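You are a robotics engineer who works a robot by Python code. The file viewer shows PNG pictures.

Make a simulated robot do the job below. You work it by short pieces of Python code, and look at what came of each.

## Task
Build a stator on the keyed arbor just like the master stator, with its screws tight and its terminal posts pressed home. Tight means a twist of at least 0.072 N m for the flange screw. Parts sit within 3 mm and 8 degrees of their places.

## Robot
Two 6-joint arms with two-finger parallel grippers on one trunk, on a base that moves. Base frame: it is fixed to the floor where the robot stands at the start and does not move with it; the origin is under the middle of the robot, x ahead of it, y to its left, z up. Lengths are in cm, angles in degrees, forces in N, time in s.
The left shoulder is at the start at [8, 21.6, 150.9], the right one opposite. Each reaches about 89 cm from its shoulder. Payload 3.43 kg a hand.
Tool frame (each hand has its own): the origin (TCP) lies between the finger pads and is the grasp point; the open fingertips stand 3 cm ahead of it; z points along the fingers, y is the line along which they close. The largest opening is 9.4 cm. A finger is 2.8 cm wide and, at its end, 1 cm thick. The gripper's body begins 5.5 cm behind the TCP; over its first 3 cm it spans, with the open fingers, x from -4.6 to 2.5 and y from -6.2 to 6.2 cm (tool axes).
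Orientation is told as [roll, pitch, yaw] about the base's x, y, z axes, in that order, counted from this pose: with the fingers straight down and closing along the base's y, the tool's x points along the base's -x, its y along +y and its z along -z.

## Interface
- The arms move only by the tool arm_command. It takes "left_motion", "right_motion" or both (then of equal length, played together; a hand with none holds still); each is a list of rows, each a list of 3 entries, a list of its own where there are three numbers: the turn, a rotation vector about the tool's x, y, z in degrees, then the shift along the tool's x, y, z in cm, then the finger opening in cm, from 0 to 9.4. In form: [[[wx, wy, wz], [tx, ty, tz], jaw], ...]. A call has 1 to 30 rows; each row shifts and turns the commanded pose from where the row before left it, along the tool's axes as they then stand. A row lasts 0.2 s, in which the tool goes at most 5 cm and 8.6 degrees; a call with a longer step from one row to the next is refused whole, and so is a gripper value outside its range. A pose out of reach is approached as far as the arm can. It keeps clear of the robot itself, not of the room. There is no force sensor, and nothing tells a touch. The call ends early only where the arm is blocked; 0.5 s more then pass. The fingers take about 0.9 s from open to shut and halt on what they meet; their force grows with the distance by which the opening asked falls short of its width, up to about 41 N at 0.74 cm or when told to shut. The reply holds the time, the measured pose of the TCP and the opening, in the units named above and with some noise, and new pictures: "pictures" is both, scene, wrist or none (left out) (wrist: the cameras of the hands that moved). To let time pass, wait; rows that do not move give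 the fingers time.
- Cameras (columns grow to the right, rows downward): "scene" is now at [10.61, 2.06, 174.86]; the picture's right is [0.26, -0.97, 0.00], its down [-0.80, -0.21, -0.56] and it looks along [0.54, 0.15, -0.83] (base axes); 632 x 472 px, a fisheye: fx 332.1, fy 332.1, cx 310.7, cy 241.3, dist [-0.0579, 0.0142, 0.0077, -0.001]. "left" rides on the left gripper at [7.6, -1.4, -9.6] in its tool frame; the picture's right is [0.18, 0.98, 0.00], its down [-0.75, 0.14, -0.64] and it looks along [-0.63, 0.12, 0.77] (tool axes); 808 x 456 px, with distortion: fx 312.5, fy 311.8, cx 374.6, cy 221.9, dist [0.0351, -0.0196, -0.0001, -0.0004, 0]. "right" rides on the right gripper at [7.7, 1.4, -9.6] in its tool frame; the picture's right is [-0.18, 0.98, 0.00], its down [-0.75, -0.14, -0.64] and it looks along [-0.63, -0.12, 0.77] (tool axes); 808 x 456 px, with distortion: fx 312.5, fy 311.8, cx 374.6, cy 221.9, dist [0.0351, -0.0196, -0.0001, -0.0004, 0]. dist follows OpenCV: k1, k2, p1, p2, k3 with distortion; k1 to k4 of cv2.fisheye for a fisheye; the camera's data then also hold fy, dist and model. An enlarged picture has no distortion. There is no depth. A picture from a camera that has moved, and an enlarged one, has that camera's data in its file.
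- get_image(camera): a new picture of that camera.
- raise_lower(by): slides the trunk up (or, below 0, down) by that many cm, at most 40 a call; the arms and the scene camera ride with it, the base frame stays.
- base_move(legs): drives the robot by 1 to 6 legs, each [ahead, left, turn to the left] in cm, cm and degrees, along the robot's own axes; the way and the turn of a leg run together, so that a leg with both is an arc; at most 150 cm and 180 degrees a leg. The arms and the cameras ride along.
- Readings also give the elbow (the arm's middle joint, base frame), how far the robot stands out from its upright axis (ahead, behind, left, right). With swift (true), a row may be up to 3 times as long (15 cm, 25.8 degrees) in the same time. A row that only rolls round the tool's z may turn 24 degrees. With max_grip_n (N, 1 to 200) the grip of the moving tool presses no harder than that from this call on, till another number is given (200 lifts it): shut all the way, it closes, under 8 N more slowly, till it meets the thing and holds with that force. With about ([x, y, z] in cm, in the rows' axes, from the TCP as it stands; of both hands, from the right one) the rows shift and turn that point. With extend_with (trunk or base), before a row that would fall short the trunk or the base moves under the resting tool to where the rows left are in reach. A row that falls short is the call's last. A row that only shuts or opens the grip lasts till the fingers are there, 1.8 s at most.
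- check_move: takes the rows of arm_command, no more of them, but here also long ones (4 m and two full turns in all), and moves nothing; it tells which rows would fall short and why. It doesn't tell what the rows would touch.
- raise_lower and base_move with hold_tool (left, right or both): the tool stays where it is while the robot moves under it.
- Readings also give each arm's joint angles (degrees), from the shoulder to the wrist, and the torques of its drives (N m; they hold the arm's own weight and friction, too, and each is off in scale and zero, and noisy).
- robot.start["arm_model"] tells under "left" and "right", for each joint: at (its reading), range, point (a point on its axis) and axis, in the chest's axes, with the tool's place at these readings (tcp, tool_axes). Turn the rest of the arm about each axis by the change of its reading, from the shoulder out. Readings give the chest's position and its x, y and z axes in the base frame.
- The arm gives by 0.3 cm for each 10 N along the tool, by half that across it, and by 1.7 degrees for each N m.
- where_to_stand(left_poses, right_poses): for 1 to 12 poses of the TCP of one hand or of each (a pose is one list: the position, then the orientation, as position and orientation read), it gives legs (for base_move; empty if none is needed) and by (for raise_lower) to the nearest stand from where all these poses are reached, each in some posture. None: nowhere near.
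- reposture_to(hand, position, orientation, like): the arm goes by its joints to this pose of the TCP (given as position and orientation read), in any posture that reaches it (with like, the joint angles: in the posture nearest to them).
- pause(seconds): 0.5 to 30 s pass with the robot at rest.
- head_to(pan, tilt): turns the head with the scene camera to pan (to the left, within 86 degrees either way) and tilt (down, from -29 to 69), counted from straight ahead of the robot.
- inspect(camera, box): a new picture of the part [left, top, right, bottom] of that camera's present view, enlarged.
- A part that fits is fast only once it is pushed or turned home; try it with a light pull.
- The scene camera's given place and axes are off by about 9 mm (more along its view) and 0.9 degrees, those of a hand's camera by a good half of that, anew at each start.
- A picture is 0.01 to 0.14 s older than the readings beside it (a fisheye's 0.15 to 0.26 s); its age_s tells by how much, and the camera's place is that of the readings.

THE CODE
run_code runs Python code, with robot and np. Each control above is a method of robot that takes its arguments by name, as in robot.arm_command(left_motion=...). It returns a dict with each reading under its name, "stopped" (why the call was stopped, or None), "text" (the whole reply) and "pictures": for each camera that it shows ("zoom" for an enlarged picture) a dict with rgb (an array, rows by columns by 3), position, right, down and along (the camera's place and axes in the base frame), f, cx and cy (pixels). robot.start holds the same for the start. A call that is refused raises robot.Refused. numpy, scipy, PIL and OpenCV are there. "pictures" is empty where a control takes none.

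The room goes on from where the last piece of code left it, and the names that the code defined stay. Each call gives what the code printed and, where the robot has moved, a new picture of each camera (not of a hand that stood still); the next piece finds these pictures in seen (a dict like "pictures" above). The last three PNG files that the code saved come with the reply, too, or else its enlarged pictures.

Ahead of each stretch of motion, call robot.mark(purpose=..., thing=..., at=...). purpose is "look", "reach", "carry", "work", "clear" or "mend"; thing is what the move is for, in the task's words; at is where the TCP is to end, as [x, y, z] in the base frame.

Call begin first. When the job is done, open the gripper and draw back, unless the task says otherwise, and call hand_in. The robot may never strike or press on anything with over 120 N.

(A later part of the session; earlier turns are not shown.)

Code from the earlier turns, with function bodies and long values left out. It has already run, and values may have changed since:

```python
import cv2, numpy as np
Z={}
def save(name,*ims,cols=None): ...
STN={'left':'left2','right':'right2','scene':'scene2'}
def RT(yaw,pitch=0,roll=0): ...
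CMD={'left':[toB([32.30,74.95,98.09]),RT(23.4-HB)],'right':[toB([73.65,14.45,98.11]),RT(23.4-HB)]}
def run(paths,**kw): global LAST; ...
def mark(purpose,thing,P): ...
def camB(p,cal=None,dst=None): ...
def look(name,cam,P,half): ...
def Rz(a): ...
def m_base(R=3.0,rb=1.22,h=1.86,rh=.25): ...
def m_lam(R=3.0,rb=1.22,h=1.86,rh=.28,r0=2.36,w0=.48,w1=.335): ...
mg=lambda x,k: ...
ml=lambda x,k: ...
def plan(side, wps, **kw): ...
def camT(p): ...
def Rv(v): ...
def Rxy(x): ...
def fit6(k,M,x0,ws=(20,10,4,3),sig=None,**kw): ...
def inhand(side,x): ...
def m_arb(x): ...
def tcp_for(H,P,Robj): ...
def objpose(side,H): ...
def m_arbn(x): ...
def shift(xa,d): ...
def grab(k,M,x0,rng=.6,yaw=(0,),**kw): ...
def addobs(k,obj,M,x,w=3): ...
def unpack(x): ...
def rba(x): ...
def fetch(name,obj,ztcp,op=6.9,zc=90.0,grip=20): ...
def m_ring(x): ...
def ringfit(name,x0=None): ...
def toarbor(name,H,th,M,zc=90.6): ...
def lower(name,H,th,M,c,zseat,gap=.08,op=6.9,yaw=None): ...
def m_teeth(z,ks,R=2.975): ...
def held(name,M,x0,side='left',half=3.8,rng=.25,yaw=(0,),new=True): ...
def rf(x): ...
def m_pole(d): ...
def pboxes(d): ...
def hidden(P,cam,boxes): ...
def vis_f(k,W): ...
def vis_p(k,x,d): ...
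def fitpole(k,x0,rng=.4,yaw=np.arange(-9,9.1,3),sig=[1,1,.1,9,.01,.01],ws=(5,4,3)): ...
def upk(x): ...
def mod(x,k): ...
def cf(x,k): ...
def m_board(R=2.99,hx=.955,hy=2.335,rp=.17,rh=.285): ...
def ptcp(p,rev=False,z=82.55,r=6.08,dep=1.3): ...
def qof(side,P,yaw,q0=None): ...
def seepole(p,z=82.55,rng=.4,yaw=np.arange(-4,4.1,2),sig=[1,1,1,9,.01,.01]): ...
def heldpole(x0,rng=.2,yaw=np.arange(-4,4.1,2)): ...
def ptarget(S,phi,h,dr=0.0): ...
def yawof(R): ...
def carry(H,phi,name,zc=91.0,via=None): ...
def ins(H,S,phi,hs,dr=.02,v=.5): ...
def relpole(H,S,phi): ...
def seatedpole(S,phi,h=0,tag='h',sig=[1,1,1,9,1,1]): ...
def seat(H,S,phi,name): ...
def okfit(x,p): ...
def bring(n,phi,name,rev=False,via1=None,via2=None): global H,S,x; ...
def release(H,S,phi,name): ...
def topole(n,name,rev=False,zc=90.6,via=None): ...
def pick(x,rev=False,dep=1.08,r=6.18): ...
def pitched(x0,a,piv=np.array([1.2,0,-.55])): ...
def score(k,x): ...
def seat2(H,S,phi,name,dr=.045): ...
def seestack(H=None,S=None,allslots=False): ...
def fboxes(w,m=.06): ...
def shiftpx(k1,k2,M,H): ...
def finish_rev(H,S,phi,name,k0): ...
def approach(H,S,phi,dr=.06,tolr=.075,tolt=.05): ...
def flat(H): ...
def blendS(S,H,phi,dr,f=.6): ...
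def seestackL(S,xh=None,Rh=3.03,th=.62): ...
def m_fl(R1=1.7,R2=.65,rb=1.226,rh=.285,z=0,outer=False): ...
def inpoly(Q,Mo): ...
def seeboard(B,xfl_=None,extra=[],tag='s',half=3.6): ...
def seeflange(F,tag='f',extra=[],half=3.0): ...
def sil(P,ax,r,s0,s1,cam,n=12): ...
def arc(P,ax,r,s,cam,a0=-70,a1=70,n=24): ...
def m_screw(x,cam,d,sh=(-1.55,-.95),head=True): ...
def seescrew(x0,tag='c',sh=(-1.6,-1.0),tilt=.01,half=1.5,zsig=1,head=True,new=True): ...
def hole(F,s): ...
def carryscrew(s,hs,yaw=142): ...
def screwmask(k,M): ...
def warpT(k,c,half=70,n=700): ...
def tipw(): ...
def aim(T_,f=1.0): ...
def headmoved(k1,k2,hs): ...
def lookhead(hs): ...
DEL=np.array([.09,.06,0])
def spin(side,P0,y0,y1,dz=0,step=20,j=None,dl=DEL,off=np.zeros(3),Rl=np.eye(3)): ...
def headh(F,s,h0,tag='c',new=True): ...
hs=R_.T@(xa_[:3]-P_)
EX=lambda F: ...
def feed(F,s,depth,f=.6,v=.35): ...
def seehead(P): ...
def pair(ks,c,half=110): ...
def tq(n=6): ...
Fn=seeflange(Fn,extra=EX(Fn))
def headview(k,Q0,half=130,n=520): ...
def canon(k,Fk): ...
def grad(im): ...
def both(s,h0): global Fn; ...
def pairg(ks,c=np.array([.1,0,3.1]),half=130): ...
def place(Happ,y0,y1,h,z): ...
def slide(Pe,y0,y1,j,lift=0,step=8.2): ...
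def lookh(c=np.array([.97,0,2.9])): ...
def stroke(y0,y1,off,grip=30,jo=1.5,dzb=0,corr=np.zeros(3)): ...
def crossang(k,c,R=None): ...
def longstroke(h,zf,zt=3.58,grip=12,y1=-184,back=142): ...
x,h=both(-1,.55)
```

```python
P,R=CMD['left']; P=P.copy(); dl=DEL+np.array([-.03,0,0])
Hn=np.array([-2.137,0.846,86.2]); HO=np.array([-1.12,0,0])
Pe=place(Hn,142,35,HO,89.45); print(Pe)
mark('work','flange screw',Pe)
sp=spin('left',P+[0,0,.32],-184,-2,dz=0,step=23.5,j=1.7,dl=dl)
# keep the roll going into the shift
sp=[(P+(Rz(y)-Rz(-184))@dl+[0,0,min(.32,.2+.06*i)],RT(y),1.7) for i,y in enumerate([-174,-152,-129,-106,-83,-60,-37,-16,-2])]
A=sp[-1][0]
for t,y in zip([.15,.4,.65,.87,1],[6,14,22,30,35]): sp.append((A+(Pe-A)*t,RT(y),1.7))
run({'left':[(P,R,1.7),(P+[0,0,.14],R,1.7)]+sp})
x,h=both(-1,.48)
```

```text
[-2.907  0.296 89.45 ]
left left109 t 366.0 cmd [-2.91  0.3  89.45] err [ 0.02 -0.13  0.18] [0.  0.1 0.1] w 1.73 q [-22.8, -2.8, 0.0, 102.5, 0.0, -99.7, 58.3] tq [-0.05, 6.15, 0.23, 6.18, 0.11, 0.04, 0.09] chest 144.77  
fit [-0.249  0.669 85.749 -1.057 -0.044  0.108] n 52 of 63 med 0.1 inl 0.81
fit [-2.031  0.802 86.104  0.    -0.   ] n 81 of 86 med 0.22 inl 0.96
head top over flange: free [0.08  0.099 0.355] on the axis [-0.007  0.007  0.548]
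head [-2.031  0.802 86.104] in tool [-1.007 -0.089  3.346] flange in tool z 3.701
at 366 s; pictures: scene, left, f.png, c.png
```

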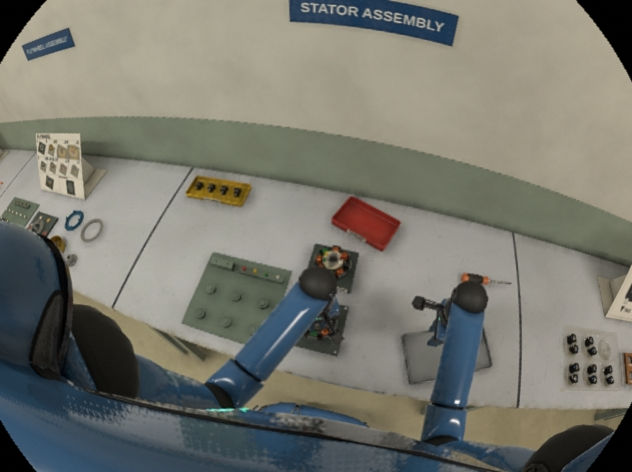

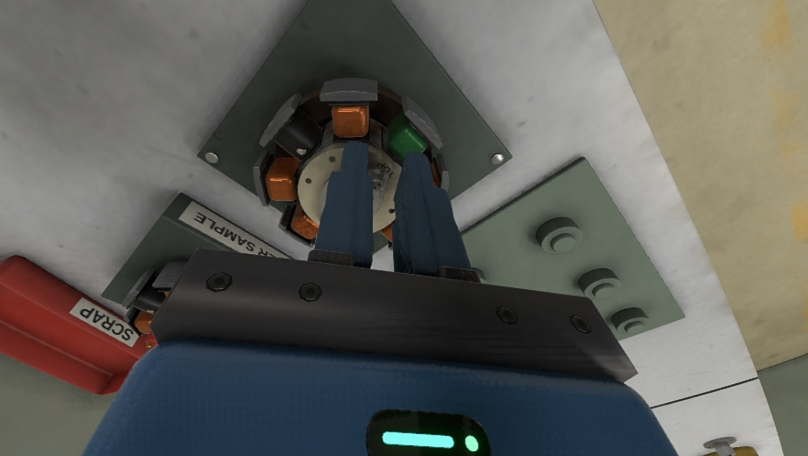

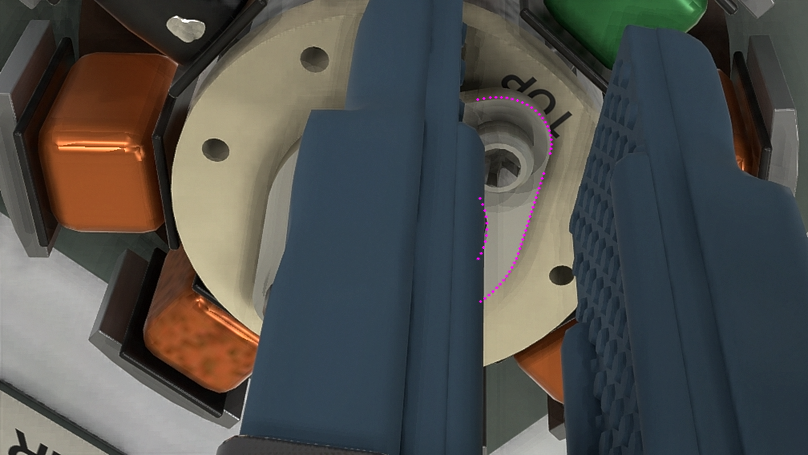

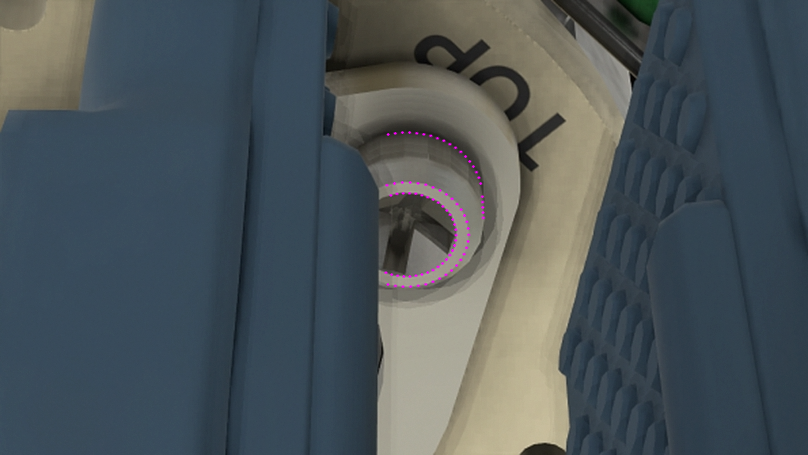

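```python
def exs(F): return [(np.r_[hole(F,s)[:2]-.45,F[2]-1],np.r_[hole(F,s)[:2]+.45,F[2]+.5]) for s in(1,-1)]
Bn=seeboard(np.r_[Fn[:2],Fn[2]-.31,0],Fn,exs(Fn)); print('flange-board',Fn[:3]-Bn[:3])
def onplane(x,z,k):
    o=camB(Z[k])['position']; return o+(x[:3]-o)*(z-o[2])/(x[2]-o[2])
Hq=onplane(x,Bn[2]+.31+.48,STN['left']+'c'); R=CMD['left'][1]; P=CMD['left'][0].copy(); h=R.T@(Hq-P); print(Hq,h,'flange in tool',P[2]-Bn[2]-.31)
P0=P+R@np.array([(h[0]+1.12)*.9,h[1]*.8,0])+[0,0,3.31-(P[2]-Bn[2]-.31)]; print(P0)
mark('work','flange screw',P0)
run({'left':[(np.r_[(P0[:2]*.8+P[:2]*.2),P[2]-.05],R,1.6),(P0+[0,0,.2],R,1.6),(P0+[0,0,.06],R,1.6),(P0,R,1.6),(P0,R,1.6)]})
Bn=seeboard(Bn,np.r_[Bn[:2],Bn[2]+.31,-1.2],exs(Bn+[0,0,.31,0,0,0])); Fn=np.r_[Bn[:2]+(Fn[:2]*0),Bn[2]+.31,-1.2,0,0]
x=headh(Fn,-1,.48); Hq=onplane(x,Bn[2]+.31+.48,STN['left']+'c'); P=CMD['left'][0].copy(); h=R.T@(Hq-P); print(Hq,h,'flange in tool',P[2]-Bn[2]-.31)
```

```text
fit [-0.169  0.731 85.339 -1.111 -0.042 -0.016] n 113 of 117 med 0.12 inl 1.0
flange-board [-0.079 -0.062  0.41 ]
[-2.042  0.79  86.129] [-0.992 -0.092  3.321] flange in tool 3.801047204817197
[-2.96   0.17  88.959]
left left110 t 367.9 cmd [-2.96  0.17 88.96] err [ 0.08 -0.06  0.05] [0.1 0.2 0.3] w 1.73 q [-23.1, -2.8, 0.0, 101.4, 0.0, -98.8, 58.7] tq [-0.18, 7.48, -0.25, 6.27, 0.09, -0.08, 0.1] chest 144.77  
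fit [-0.176  0.773 85.399 -1.189 -0.083 -0.038] n 95 of 96 med 0.15 inl 0.97
fit [-2.04   0.846 86.162  0.    -0.   ] n 89 of 96 med 0.22 inl 0.98
head top over flange: free [-0.002  0.033  0.452] on the axis [-0.018  0.017  0.486]
[-2.053  0.832 86.189] [-1.123  0.022  2.77 ] flange in tool 3.249642135472501
at 368 s; pictures: scene, left, s.png, c.png
```

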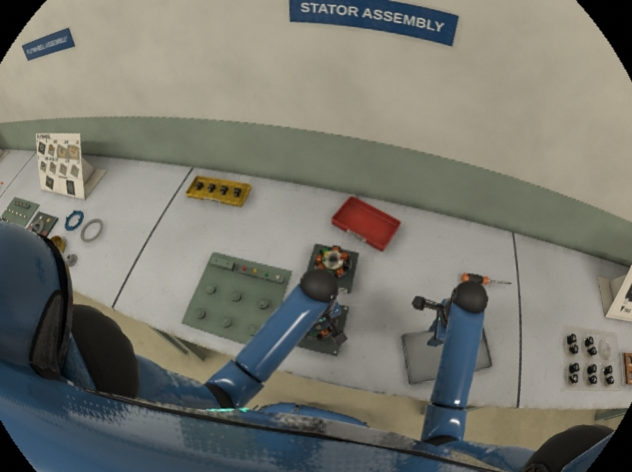

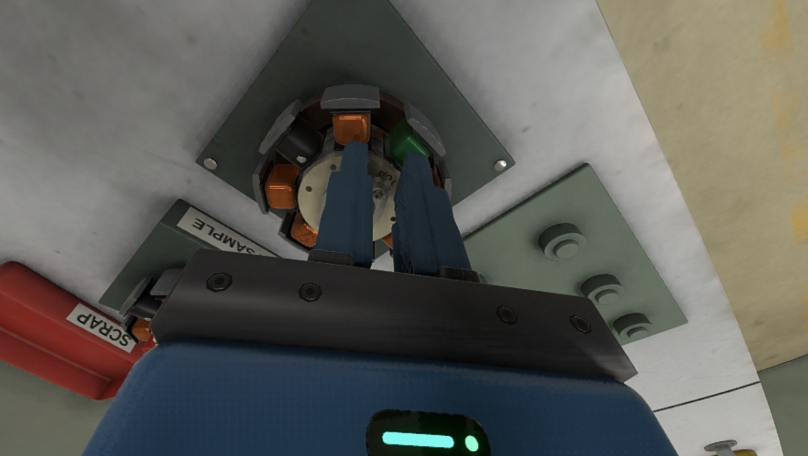

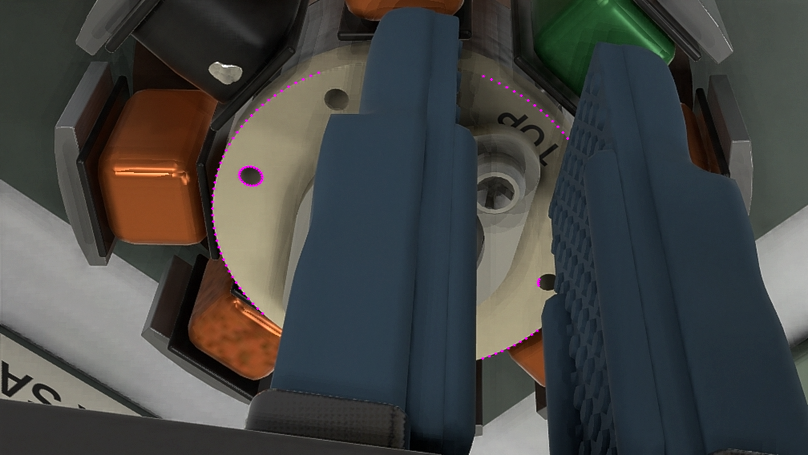

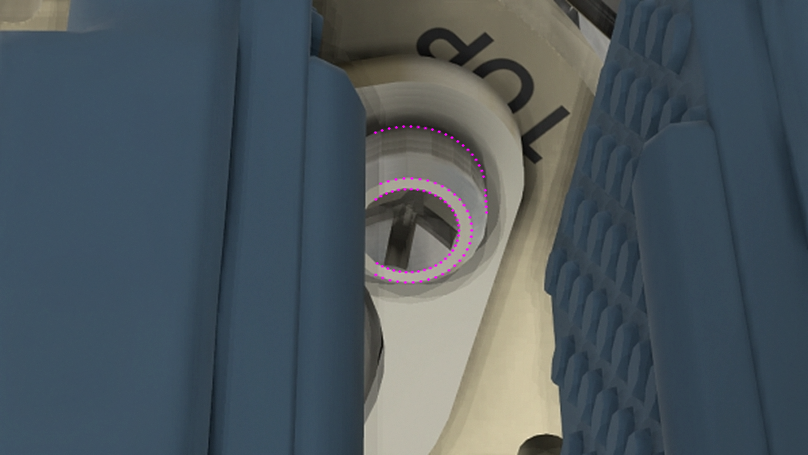

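```python
off=np.array([-1.12,0,0]); P,R=CMD['left']; P=P+[0,0,.04]
run({'left':[(P,R,1.6),(P,R,0)]},max_grip_n=200)
k1=lookh(off+[0,0,2.8]); A0=P+R@off
run({'left':spin('left',A0,35,-4,dz=0,step=8,off=off)}); y=-4; T0=[]
def pulses(y,n,d=8):
    T=[]
    for i in range(n):
        A0=CMD['left'][0]+CMD['left'][1]@off; R=RT(y-d); t0=LAST['time']
        r=run({'left':[(A0+(Rz(y-d)-Rz(y))@DEL-R@off,R,0)]}); y-=d; T.append((r['left_joint torques'][6],round(r['time']-t0,1)))
    print(T); return y
y=pulses(y,4)
k2=lookh(off+[0,0,2.8]); save('a',pairg([k1,k2],off+[.07,0,2.9]))
```

```text
left left111 t 368.5 cmd [-2.96  0.17 89.  ] err [-0.02 -0.11  0.16] [0.  0.3 0.3] w 0.72 q [-23.0, -2.8, 0.0, 101.6, 0.0, -99.1, 58.7] tq [0.0, 7.79, -0.12, 7.27, 0.04, 0.06, 0.07] chest 144.76  
left left112 t 370.1 cmd [-3.11  0.84 89.  ] err [ 0.   -0.09  0.06] [ 0.1  0.1 -0. ] w 0.72 q [-22.2, -3.5, 0.0, 102.4, -0.1, -99.0, 18.4] tq [0.16, 8.65, -0.21, 7.1, -0.23, 0.61, 0.04] chest 144.76  
left left113 t 370.6 cmd [-3.08  0.98 89.  ] err [ 0.   -0.05  0.12] [0.2 0.4 0.1] w 0.72 q [-21.9, -3.4, 0.0, 102.2, 0.0, -99.2, 10.4] tq [0.15, 8.95, -0.33, 7.51, 0.05, 0.45, 0.08] chest 144.8  
left left114 t 371.1 cmd [-3.03  1.12 89.  ] err [-0.09 -0.13  0.14] [-0.2  0.2  0.2] w 0.72 q [-21.5, -3.6, 0.0, 102.4, 0.1, -98.9, 2.1] tq [0.15, 9.39, -0.33, 7.94, -0.35, 0.33, 0.14] chest 144.79  
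left left115 t 371.7 cmd [-2.96  1.25 89.  ] err [-0.07 -0.06  0.17] [0.  0.  0.4] w 0.72 q [-21.4, -3.6, 0.0, 102.4, 0.0, -98.9, -5.9] tq [-0.04, 8.24, -0.32, 7.2, -0.07, 0.58, 0.01] chest 144.79  
left left116 t 372.2 cmd [-2.88  1.37 89.  ] err [-0.01 -0.02  0.16] [0.1 0.4 0.5] w 0.75 q [-21.1, -3.4, 0.0, 102.2, 0.0, -99.1, -14.1] tq [-0.62, 8.2, -0.47, 8.47, 0.02, 0.4, -0.02] chest 144.79  
[(0.08, 0.5), (0.14, 0.5), (0.01, 0.6), (-0.02, 0.5)]
at 372 s; pictures: scene, left, a.png
```

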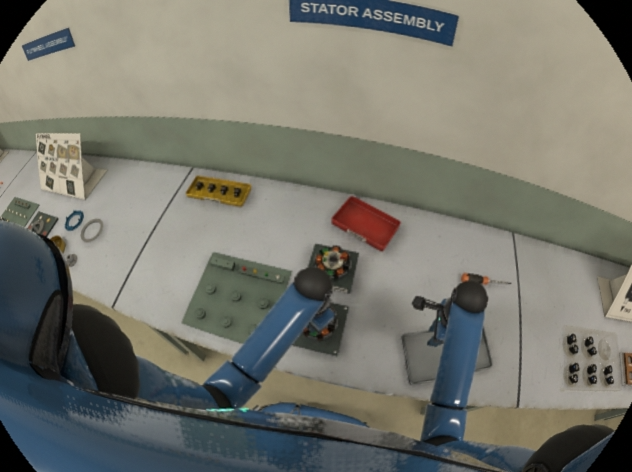

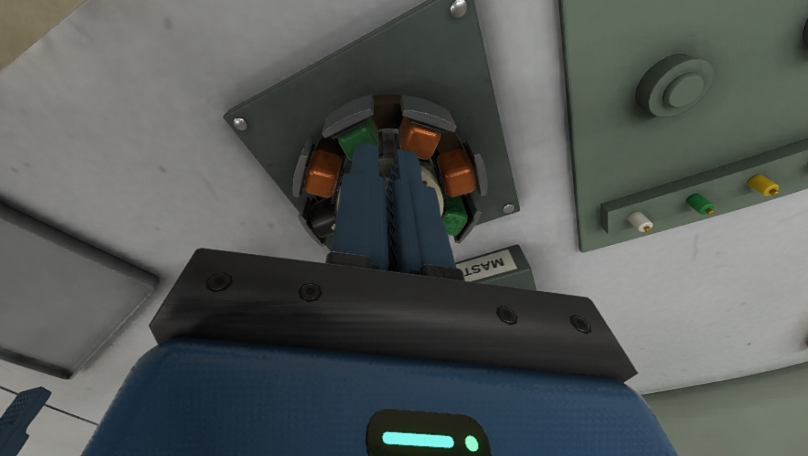

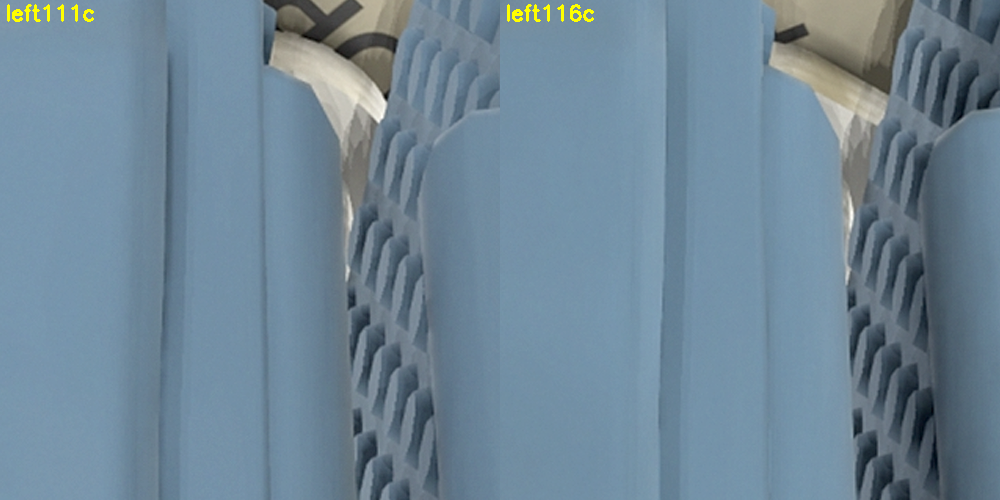

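```python
def swingback(y1,y0=35,jo=1.75,dzb=0):
    A0=CMD['left'][0]+CMD['left'][1]@off; P,R=CMD['left']
    run({'left':[(P,R,jo)]+spin('left',A0,y1,y0,dz=dzb,step=8.2,j=jo,off=off)})
def nearmeas():
    global Bn,Fn
    Bn=seeboard(Bn,np.r_[Bn[:2],Bn[2]+.31,-1.2],exs(Bn+[0,0,.31,0,0,0])); Fn=np.r_[Bn[:2],Bn[2]+.31,-1.2,0,0]
    x=headh(Fn,-1,.45); Hq=onplane(x,Bn[2]+.31+.45,STN['left']+'c'); P,R=CMD['left']; h=R.T@(Hq-P); zf=P[2]-Bn[2]-.31; print('head in tool',h,'flange in tool',round(zf,3)); return h,zf
mark('work','flange screw',CMD['left'][0])
swingback(y); h,zf=nearmeas()
HIST=[('left110c',np.array([-1.123,0.022,2.77])),(STN['left']+'c',h)]
save('a',np.hstack([crossang(k,c) for k,c in HIST]))
```

```text
left left117 t 375.2 cmd [-2.96  0.17 89.  ] err [-0.01 -0.02  0.14] [ 0.2 -0.1  0.3] w 1.78 q [-23.0, -2.9, 0.0, 101.7, -0.2, -98.8, 58.5] tq [0.33, 6.47, -0.41, 6.73, 0.05, -0.02, 0.13] chest 144.8  
fit [-0.212  0.669 85.35  -0.97  -0.114 -0.025] n 93 of 93 med 0.12 inl 0.97
fit [-2.052  0.76  86.058  0.    -0.   ] n 88 of 94 med 0.26 inl 0.91
head top over flange: free [0.022 0.052 0.398] on the axis [-0.014  0.014  0.475]
head in tool [-1.047 -0.044  2.889] flange in tool 3.339
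at 375 s; pictures: scene, left, s.png, c.png, a.png
```

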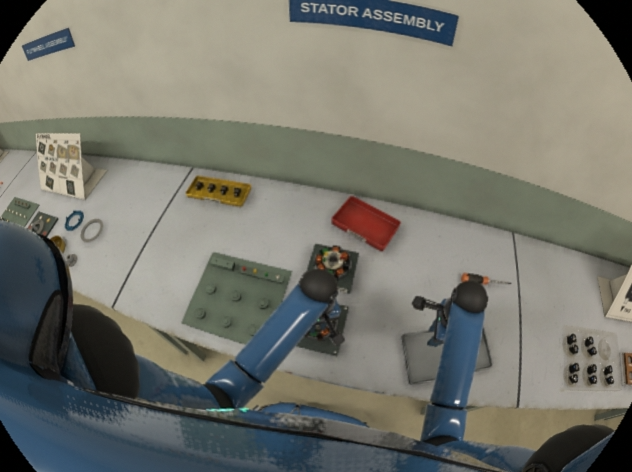

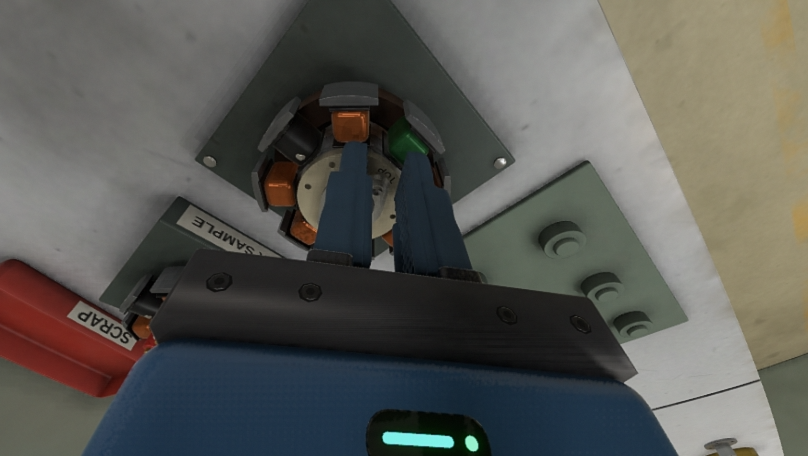

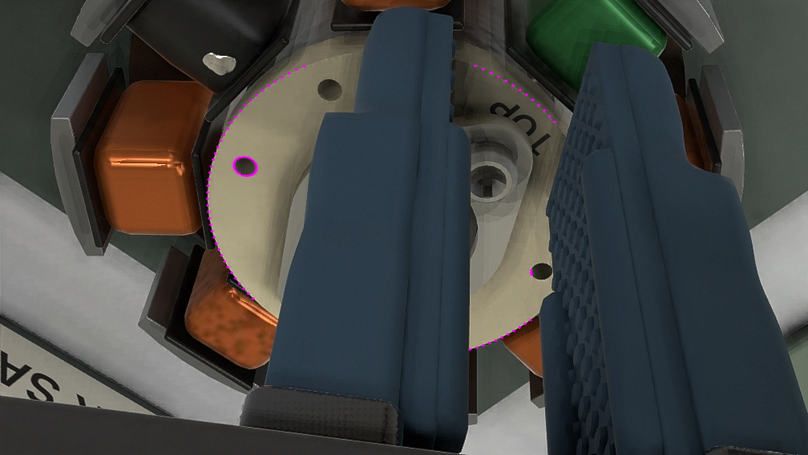

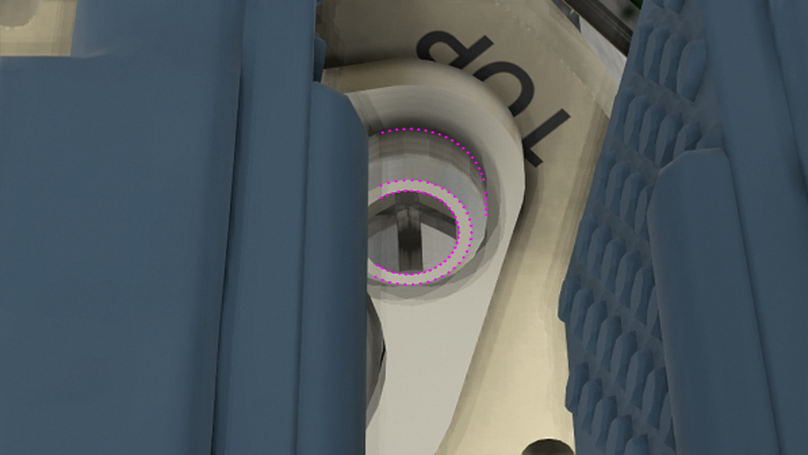

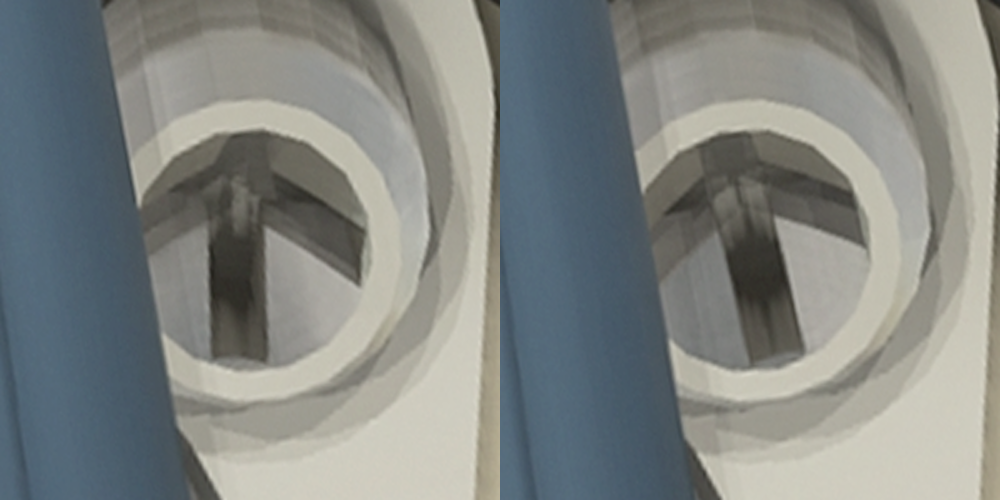

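```python
def nearstroke(h,zf):
    global off
    P,R=CMD['left']; P=P+R@np.array([(h[0]+1.1)*.5,h[1]*.5,0])+[0,0,(3.3-zf)*.5]; off=np.array([(h[0]-1.1)/2,0,0])
    mark('work','flange screw',P)
    run({'left':[(P,R,1.7),(P,R,0)]}); A0=P+R@off
    run({'left':spin('left',A0,35,-36,dz=-.015,step=8.2,off=off)})
    swingback(-36); h,zf=nearmeas(); HIST.append((STN['left']+'c',h))
    save('a',np.hstack([crossang(k,c) for k,c in HIST[-3:]])); return h,zf
h,zf=nearstroke(h,zf)
```

```text
left left118 t 376.1 cmd [-2.97  0.14 88.98] err [ 0.   -0.05  0.03] [ 0.2 -0.1  0.3] w 0.74 q [-23.3, -2.9, 0.0, 101.8, -0.2, -98.9, 58.7] tq [0.14, 7.33, -0.08, 6.07, 0.11, 0.0, -0.04] chest 144.8  
left left119 t 378.8 cmd [-2.89  1.28 88.96] err [ 0.   -0.02  0.18] [0.4 0.3 0.2] w 0.74 q [-21.3, -3.3, 0.0, 102.1, -0.2, -99.3, -14.2] tq [-1.02, 8.89, -0.2, 7.03, 0.5, 0.95, -0.05] chest 144.85  
left left120 t 381.9 cmd [-2.97  0.14 88.96] err [ 0.01 -0.24  0.08] [-0.1  0.4  0.3] w 1.72 q [-23.2, -2.7, 0.0, 101.5, 0.2, -99.0, 58.9] tq [0.52, 7.17, -0.54, 5.85, -0.01, 0.04, 0.01] chest 144.79  
fit [-0.226  0.893 85.315 -1.005 -0.112 -0.03 ] n 92 of 94 med 0.12 inl 0.96
fit [-2.089  0.941 86.055 -0.    -0.   ] n 97 of 121 med 0.25 inl 0.93
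head top over flange: free [-0.001  0.009  0.429] on the axis [-0.005  0.005  0.438]
head in tool [-1.168  0.151  2.889] flange in tool 3.339
at 382 s; pictures: scene, s.png, c.png, a.png
```

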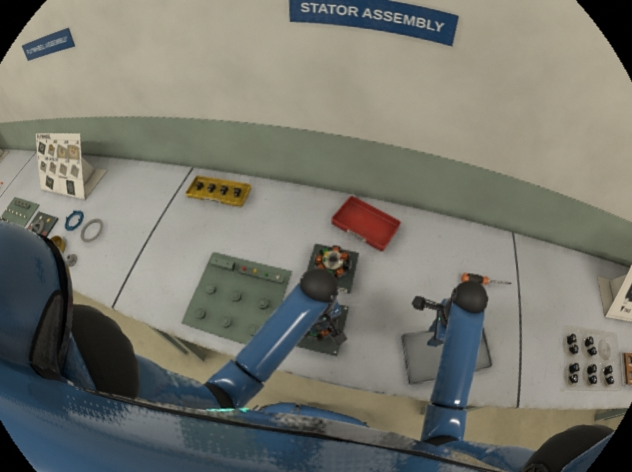

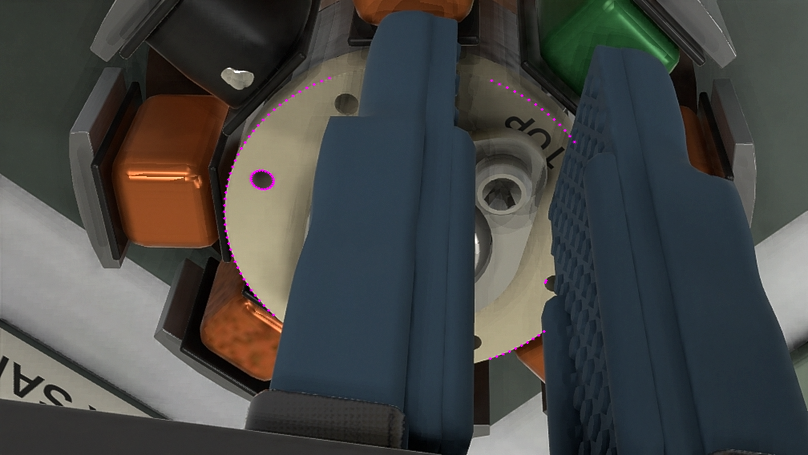

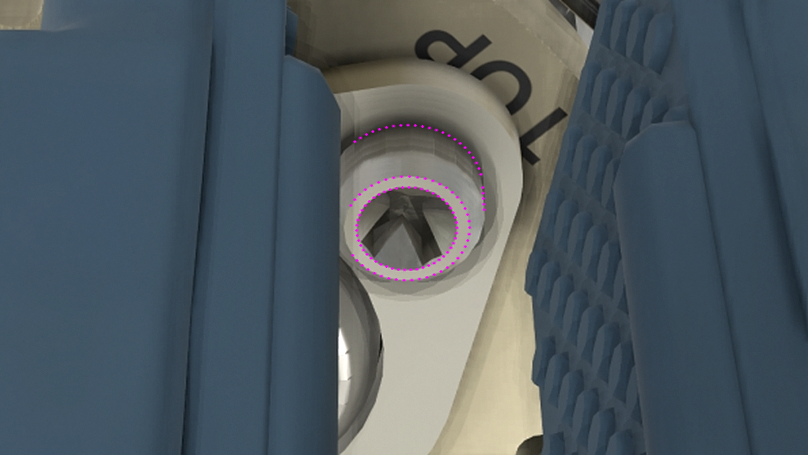

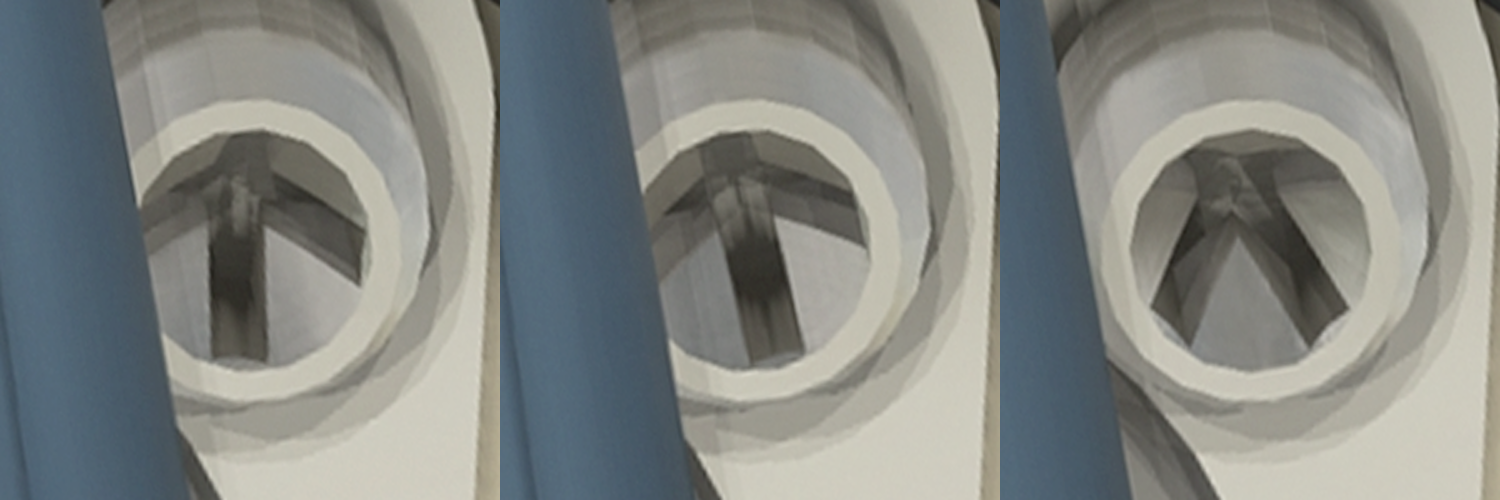

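```python
P,R=CMD['left']; P=P+R@np.array([(h[0]+1.1)*.6,h[1]*.6,0])+[0,0,-.02]; off=np.array([-1.13,0,0])
mark('work','flange screw',P)
run({'left':[(P,R,1.7),(P,R,0)]})
y=pulses(35,5)
P,R=CMD['left']; run({'left':[(P,R,1.8)]})
h,zf=nearmeas(); HIST.append((STN['left']+'c',h)); save('a',np.hstack([crossang(k,c) for k,c in HIST[-2:]])); print(y)
```

```text
left left121 t 382.8 cmd [-2.99  0.23 88.94] err [ 0.05 -0.13  0.26] [-0.1  0.4  0.3] w 0.73 q [-22.9, -2.8, 0.0, 101.6, 0.2, -98.9, 58.5] tq [0.2, 6.45, -0.2, 6.07, 0.14, 0.01, 0.08] chest 144.79  
left left122 t 383.4 cmd [-3.06  0.36 88.94] err [ 0.05 -0.16  0.21] [-0.2  0.2  0.3] w 0.74 q [-22.7, -3.0, 0.0, 101.8, 0.2, -98.9, 50.4] tq [-0.08, 7.83, -0.16, 7.03, 0.05, 0.1, 0.06] chest 144.78  
left left123 t 384.0 cmd [-3.1   0.5  88.94] err [ 0.13 -0.08  0.12] [-0.2  0.2  0.3] w 0.73 q [-22.6, -3.2, 0.0, 102.0, 0.1, -98.8, 42.3] tq [0.49, 8.07, -0.22, 6.94, -0.18, -0.22, 0.02] chest 144.78  
left left124 t 384.5 cmd [-3.13  0.64 88.94] err [ 0.05 -0.29  0.21] [-0.1  0.2  0.3] w 0.73 q [-22.5, -3.3, 0.0, 102.0, 0.2, -98.9, 34.1] tq [0.62, 7.58, -0.11, 7.41, -0.19, -0.06, 0.02] chest 144.79  
left left125 t 385.0 cmd [-3.14  0.79 88.94] err [-0.   -0.27  0.15] [-0.1 -0.2  0.3] w 0.73 q [-22.4, -3.6, 0.0, 102.4, -0.1, -98.7, 26.0] tq [-0.08, 7.68, -0.19, 7.66, 0.09, 0.18, -0.02] chest 144.79  
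left left126 t 385.5 cmd [-3.13  0.93 88.94] err [ 0.01 -0.18  0.09] [0.  0.  0.4] w 0.73 q [-22.1, -3.6, 0.0, 102.3, 0.0, -98.8, 17.8] tq [-1.37, 7.48, 0.03, 8.32, 0.42, 0.31, -0.02] chest 144.78  
[(0.06, 0.6), (0.02, 0.6), (0.02, 0.5), (-0.02, 0.5), (-0.02, 0.5)]
left left127 t 386.3 cmd [-3.13  0.93 88.94] err [ 0.09 -0.19  0.29] [0.  0.  0.4] w 1.79 q [-22.0, -3.5, 0.0, 102.4, 0.0, -98.9, 17.8] tq [-0.17, 7.28, -0.03, 5.88, -0.02, 0.1, 0.09] chest 144.79  
fit [-0.498  0.73  85.498 -1.005 -0.112 -0.033] n 17 of 18 med 0.16 inl 0.82
fit [-2.163  0.826 86.066 -0.     0.   ] n 86 of 98 med 0.31 inl 0.9
head top over flange: free [0.197 0.058 0.258] on the axis [-0.004  0.034  0.557]
head in tool [-0.847 -0.047  2.686] flange in tool 3.136
-5
at 386 s; pictures: scene, left, s.png, c.png, a.png
```

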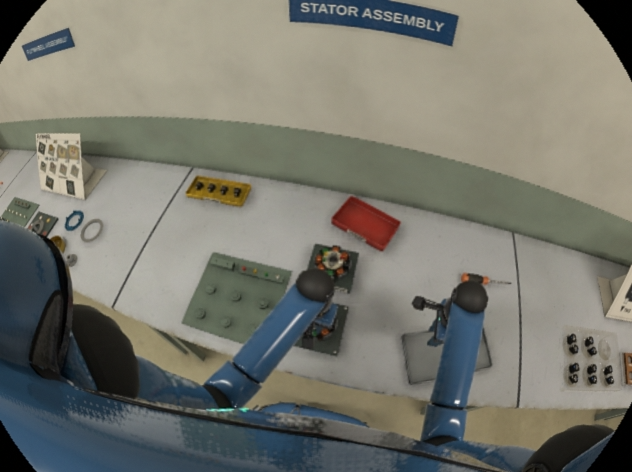

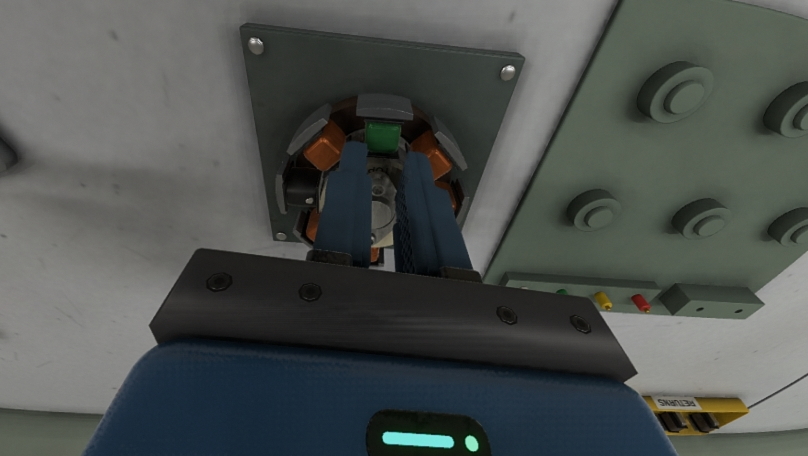

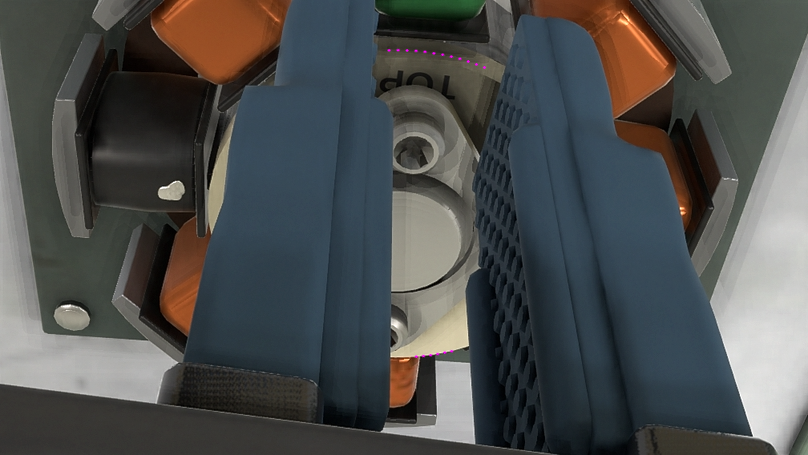

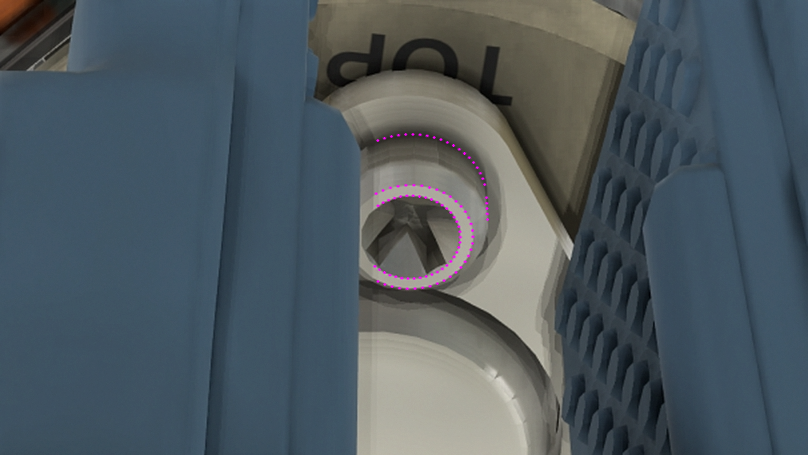

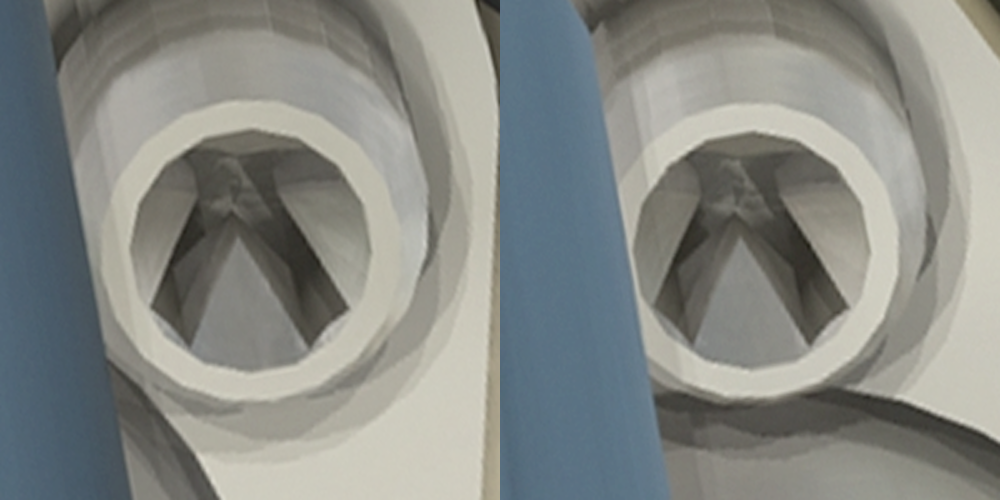

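```python
A0=CMD['left'][0]+CMD['left'][1]@off
back=spin('left',A0,y,35,dz=-.03,step=8.2,j=1.75,off=off)
mark('work','flange screw',back[-1][0])
run({'left':back+[(back[-1][0],back[-1][1],0)]})
A0=CMD['left'][0]+CMD['left'][1]@off
run({'left':spin('left',A0,35,-36,dz=-.015,step=8.2,off=off)})
Bn=np.array([-0.226,0.80,85.33,-1.0,0,0])
swingback(-36); h,zf=nearmeas(); HIST.append((STN['left']+'c',h))
save('a',np.hstack([crossang(k,c) for k,c in HIST[-3:]]))
```

```text
left left128 t 388.5 cmd [-2.99  0.23 88.91] err [ 0.   -0.15  0.43] [0.2 0.2 0.2] w 0.8 q [-23.2, -2.9, 0.0, 101.8, -0.1, -99.0, 58.7] tq [-0.42, 6.38, 0.08, 6.13, 0.01, -0.05, 0.12] chest 144.79  
left left129 t 390.8 cmd [-2.91  1.44 88.9 ] err [ 0.17 -0.25  0.2 ] [0.2 0.2 0.6] w 0.7 q [-21.2, -3.4, 0.0, 102.2, 0.0, -99.0, -14.0] tq [-1.24, 6.37, 0.37, 6.28, 0.07, -0.05, -0.02] chest 144.79  
left left130 t 393.8 cmd [-2.99  0.23 88.9 ] err [-0.03 -0.15  0.18] [0.1 0.3 0.1] w 1.78 q [-23.0, -2.8, 0.0, 101.6, 0.0, -99.1, 58.4] tq [-0.01, 6.59, -0.46, 6.85, 0.05, -0.09, 0.07] chest 144.79  
fit [-0.169  0.777 85.292 -0.912 -0.076 -0.061] n 92 of 95 med 0.19 inl 0.97
fit [-2.046  0.819 86.04  -0.     0.   ] n 78 of 92 med 0.25 inl 0.94
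head top over flange: free [-0.014  0.003  0.438] on the axis [-0.009  0.008  0.427]
head in tool [-1.099 -0.063  2.847] flange in tool 3.297
at 394 s; pictures: scene, left, s.png, c.png, a.png
```

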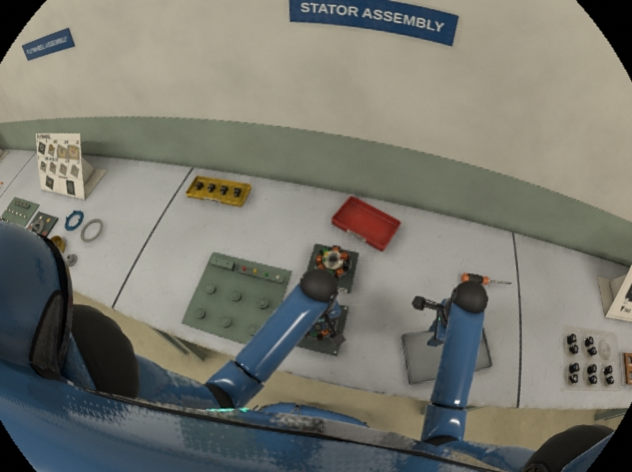

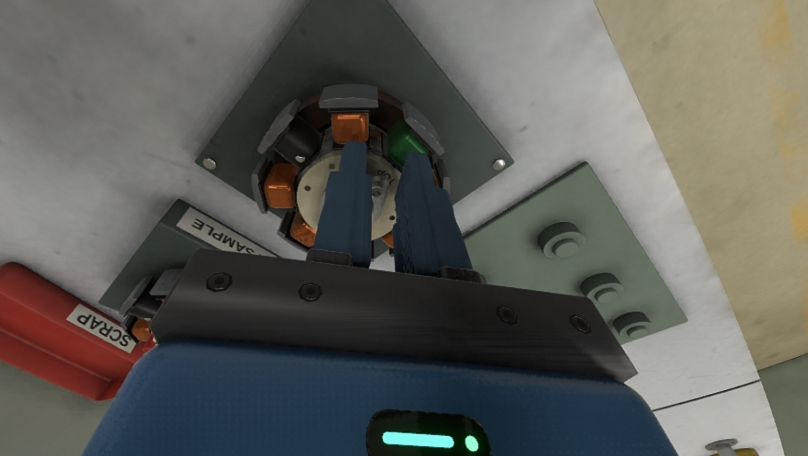

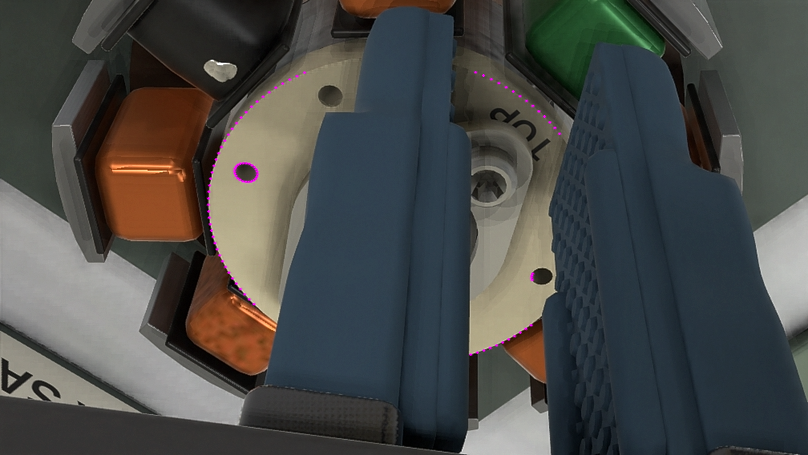

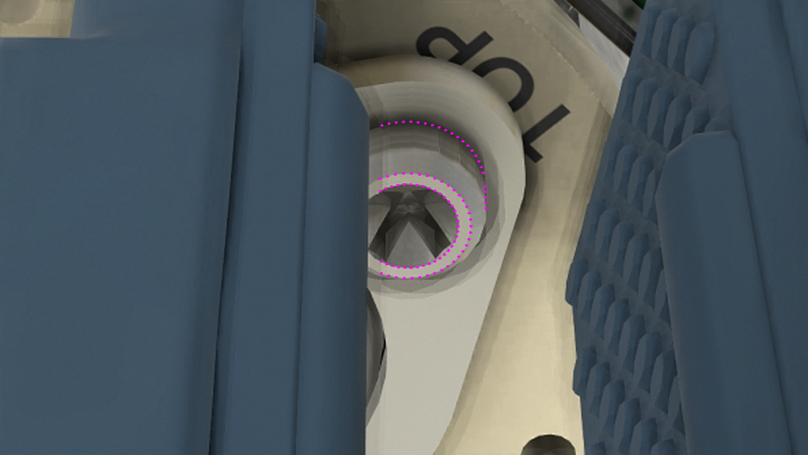

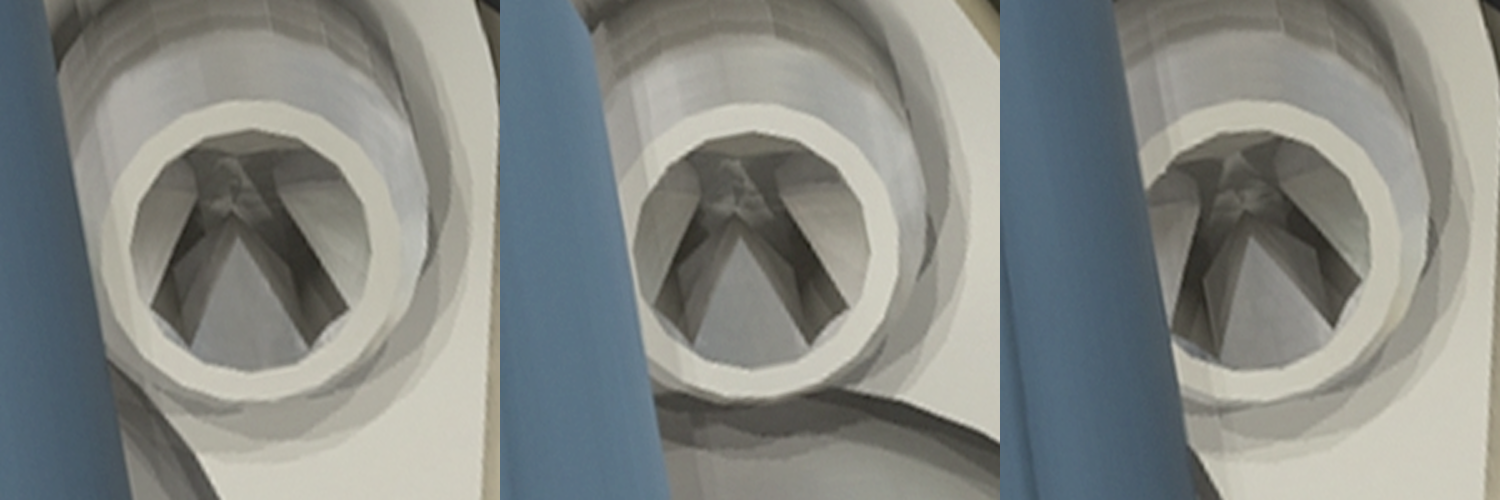

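```python
P,R=CMD['left']; P=P+R@np.array([0,h[1]*.6,0]); off=np.array([-1.1,0,0])
mark('work','flange screw',P)
run({'left':[(P,R,1.7),(P,R,0)]})
y=pulses(35,4)
P,R=CMD['left']; run({'left':[(P,R,1.8)]})
k=STN['left']+'c'; look(k,'left',P+R@(off+[0,0,2.85]),1.3); x=seescrew(np.r_[P+R@(off+[0,0,2.85]),0,0],sh=None,zsig=.02,new=False); h=R.T@(x[:3]-P); print(h)
HIST.append((k,h)); save('a',np.hstack([crossang(k,c) for k,c in HIST[-2:]])); print(y)
```

```text
left left131 t 394.8 cmd [-2.97  0.2  88.9 ] err [-0.04 -0.17  0.14] [0.2 0.1 0.1] w 0.77 q [-23.2, -2.9, 0.0, 101.5, -0.2, -98.8, 58.6] tq [-0.06, 7.64, -0.53, 6.41, 0.13, 0.08, 0.03] chest 144.79  
left left132 t 395.4 cmd [-3.03  0.33 88.9 ] err [-0.01 -0.12  0.27] [0.  0.1 0.4] w 0.74 q [-22.8, -2.9, 0.0, 101.6, 0.1, -98.9, 50.5] tq [-0.22, 8.98, 0.07, 7.46, -0.08, 0.49, -0.07] chest 144.78  
left left133 t 396.0 cmd [-3.08  0.46 88.9 ] err [-0.01 -0.06  0.2 ] [-0.2  0.3  0.6] w 0.74 q [-22.5, -3.2, 0.0, 101.8, 0.4, -98.8, 42.4] tq [-0.23, 9.22, 0.26, 7.79, -0.17, 0.7, -0.08] chest 144.79  
left left134 t 396.6 cmd [-3.11  0.6  88.9 ] err [ 0.01 -0.21  0.33] [-0.1  0.4  0.5] w 0.74 q [-22.4, -3.2, 0.0, 101.8, 0.3, -99.0, 34.2] tq [0.4, 8.6, -0.01, 7.77, -0.29, 0.58, -0.1] chest 144.79  
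left left135 t 397.2 cmd [-3.12  0.74 88.9 ] err [ 0.   -0.13  0.22] [0.1 0.3 0.5] w 0.75 q [-22.3, -3.3, 0.0, 102.0, 0.0, -99.0, 26.1] tq [-0.6, 8.04, -0.2, 7.52, 0.02, 0.17, -0.01] chest 144.78  
[(-0.07, 0.6), (-0.08, 0.6), (-0.1, 0.6), (-0.01, 0.6)]
left left136 t 398.2 cmd [-3.12  0.74 88.9 ] err [ 0.21 -0.16  0.25] [0.1 0.2 0.4] w 1.81 q [-22.3, -3.2, 0.0, 102.0, 0.0, -99.1, 26.0] tq [-0.39, 6.68, -1.06, 6.54, 0.1, -0.14, 0.02] chest 144.79  
fit [-2.186  0.837 86.048 -0.     0.   ] n 91 of 107 med 0.28 inl 0.95
[-0.933  0.048  2.852]
3
at 398 s; pictures: scene, left, c.png, a.png
```

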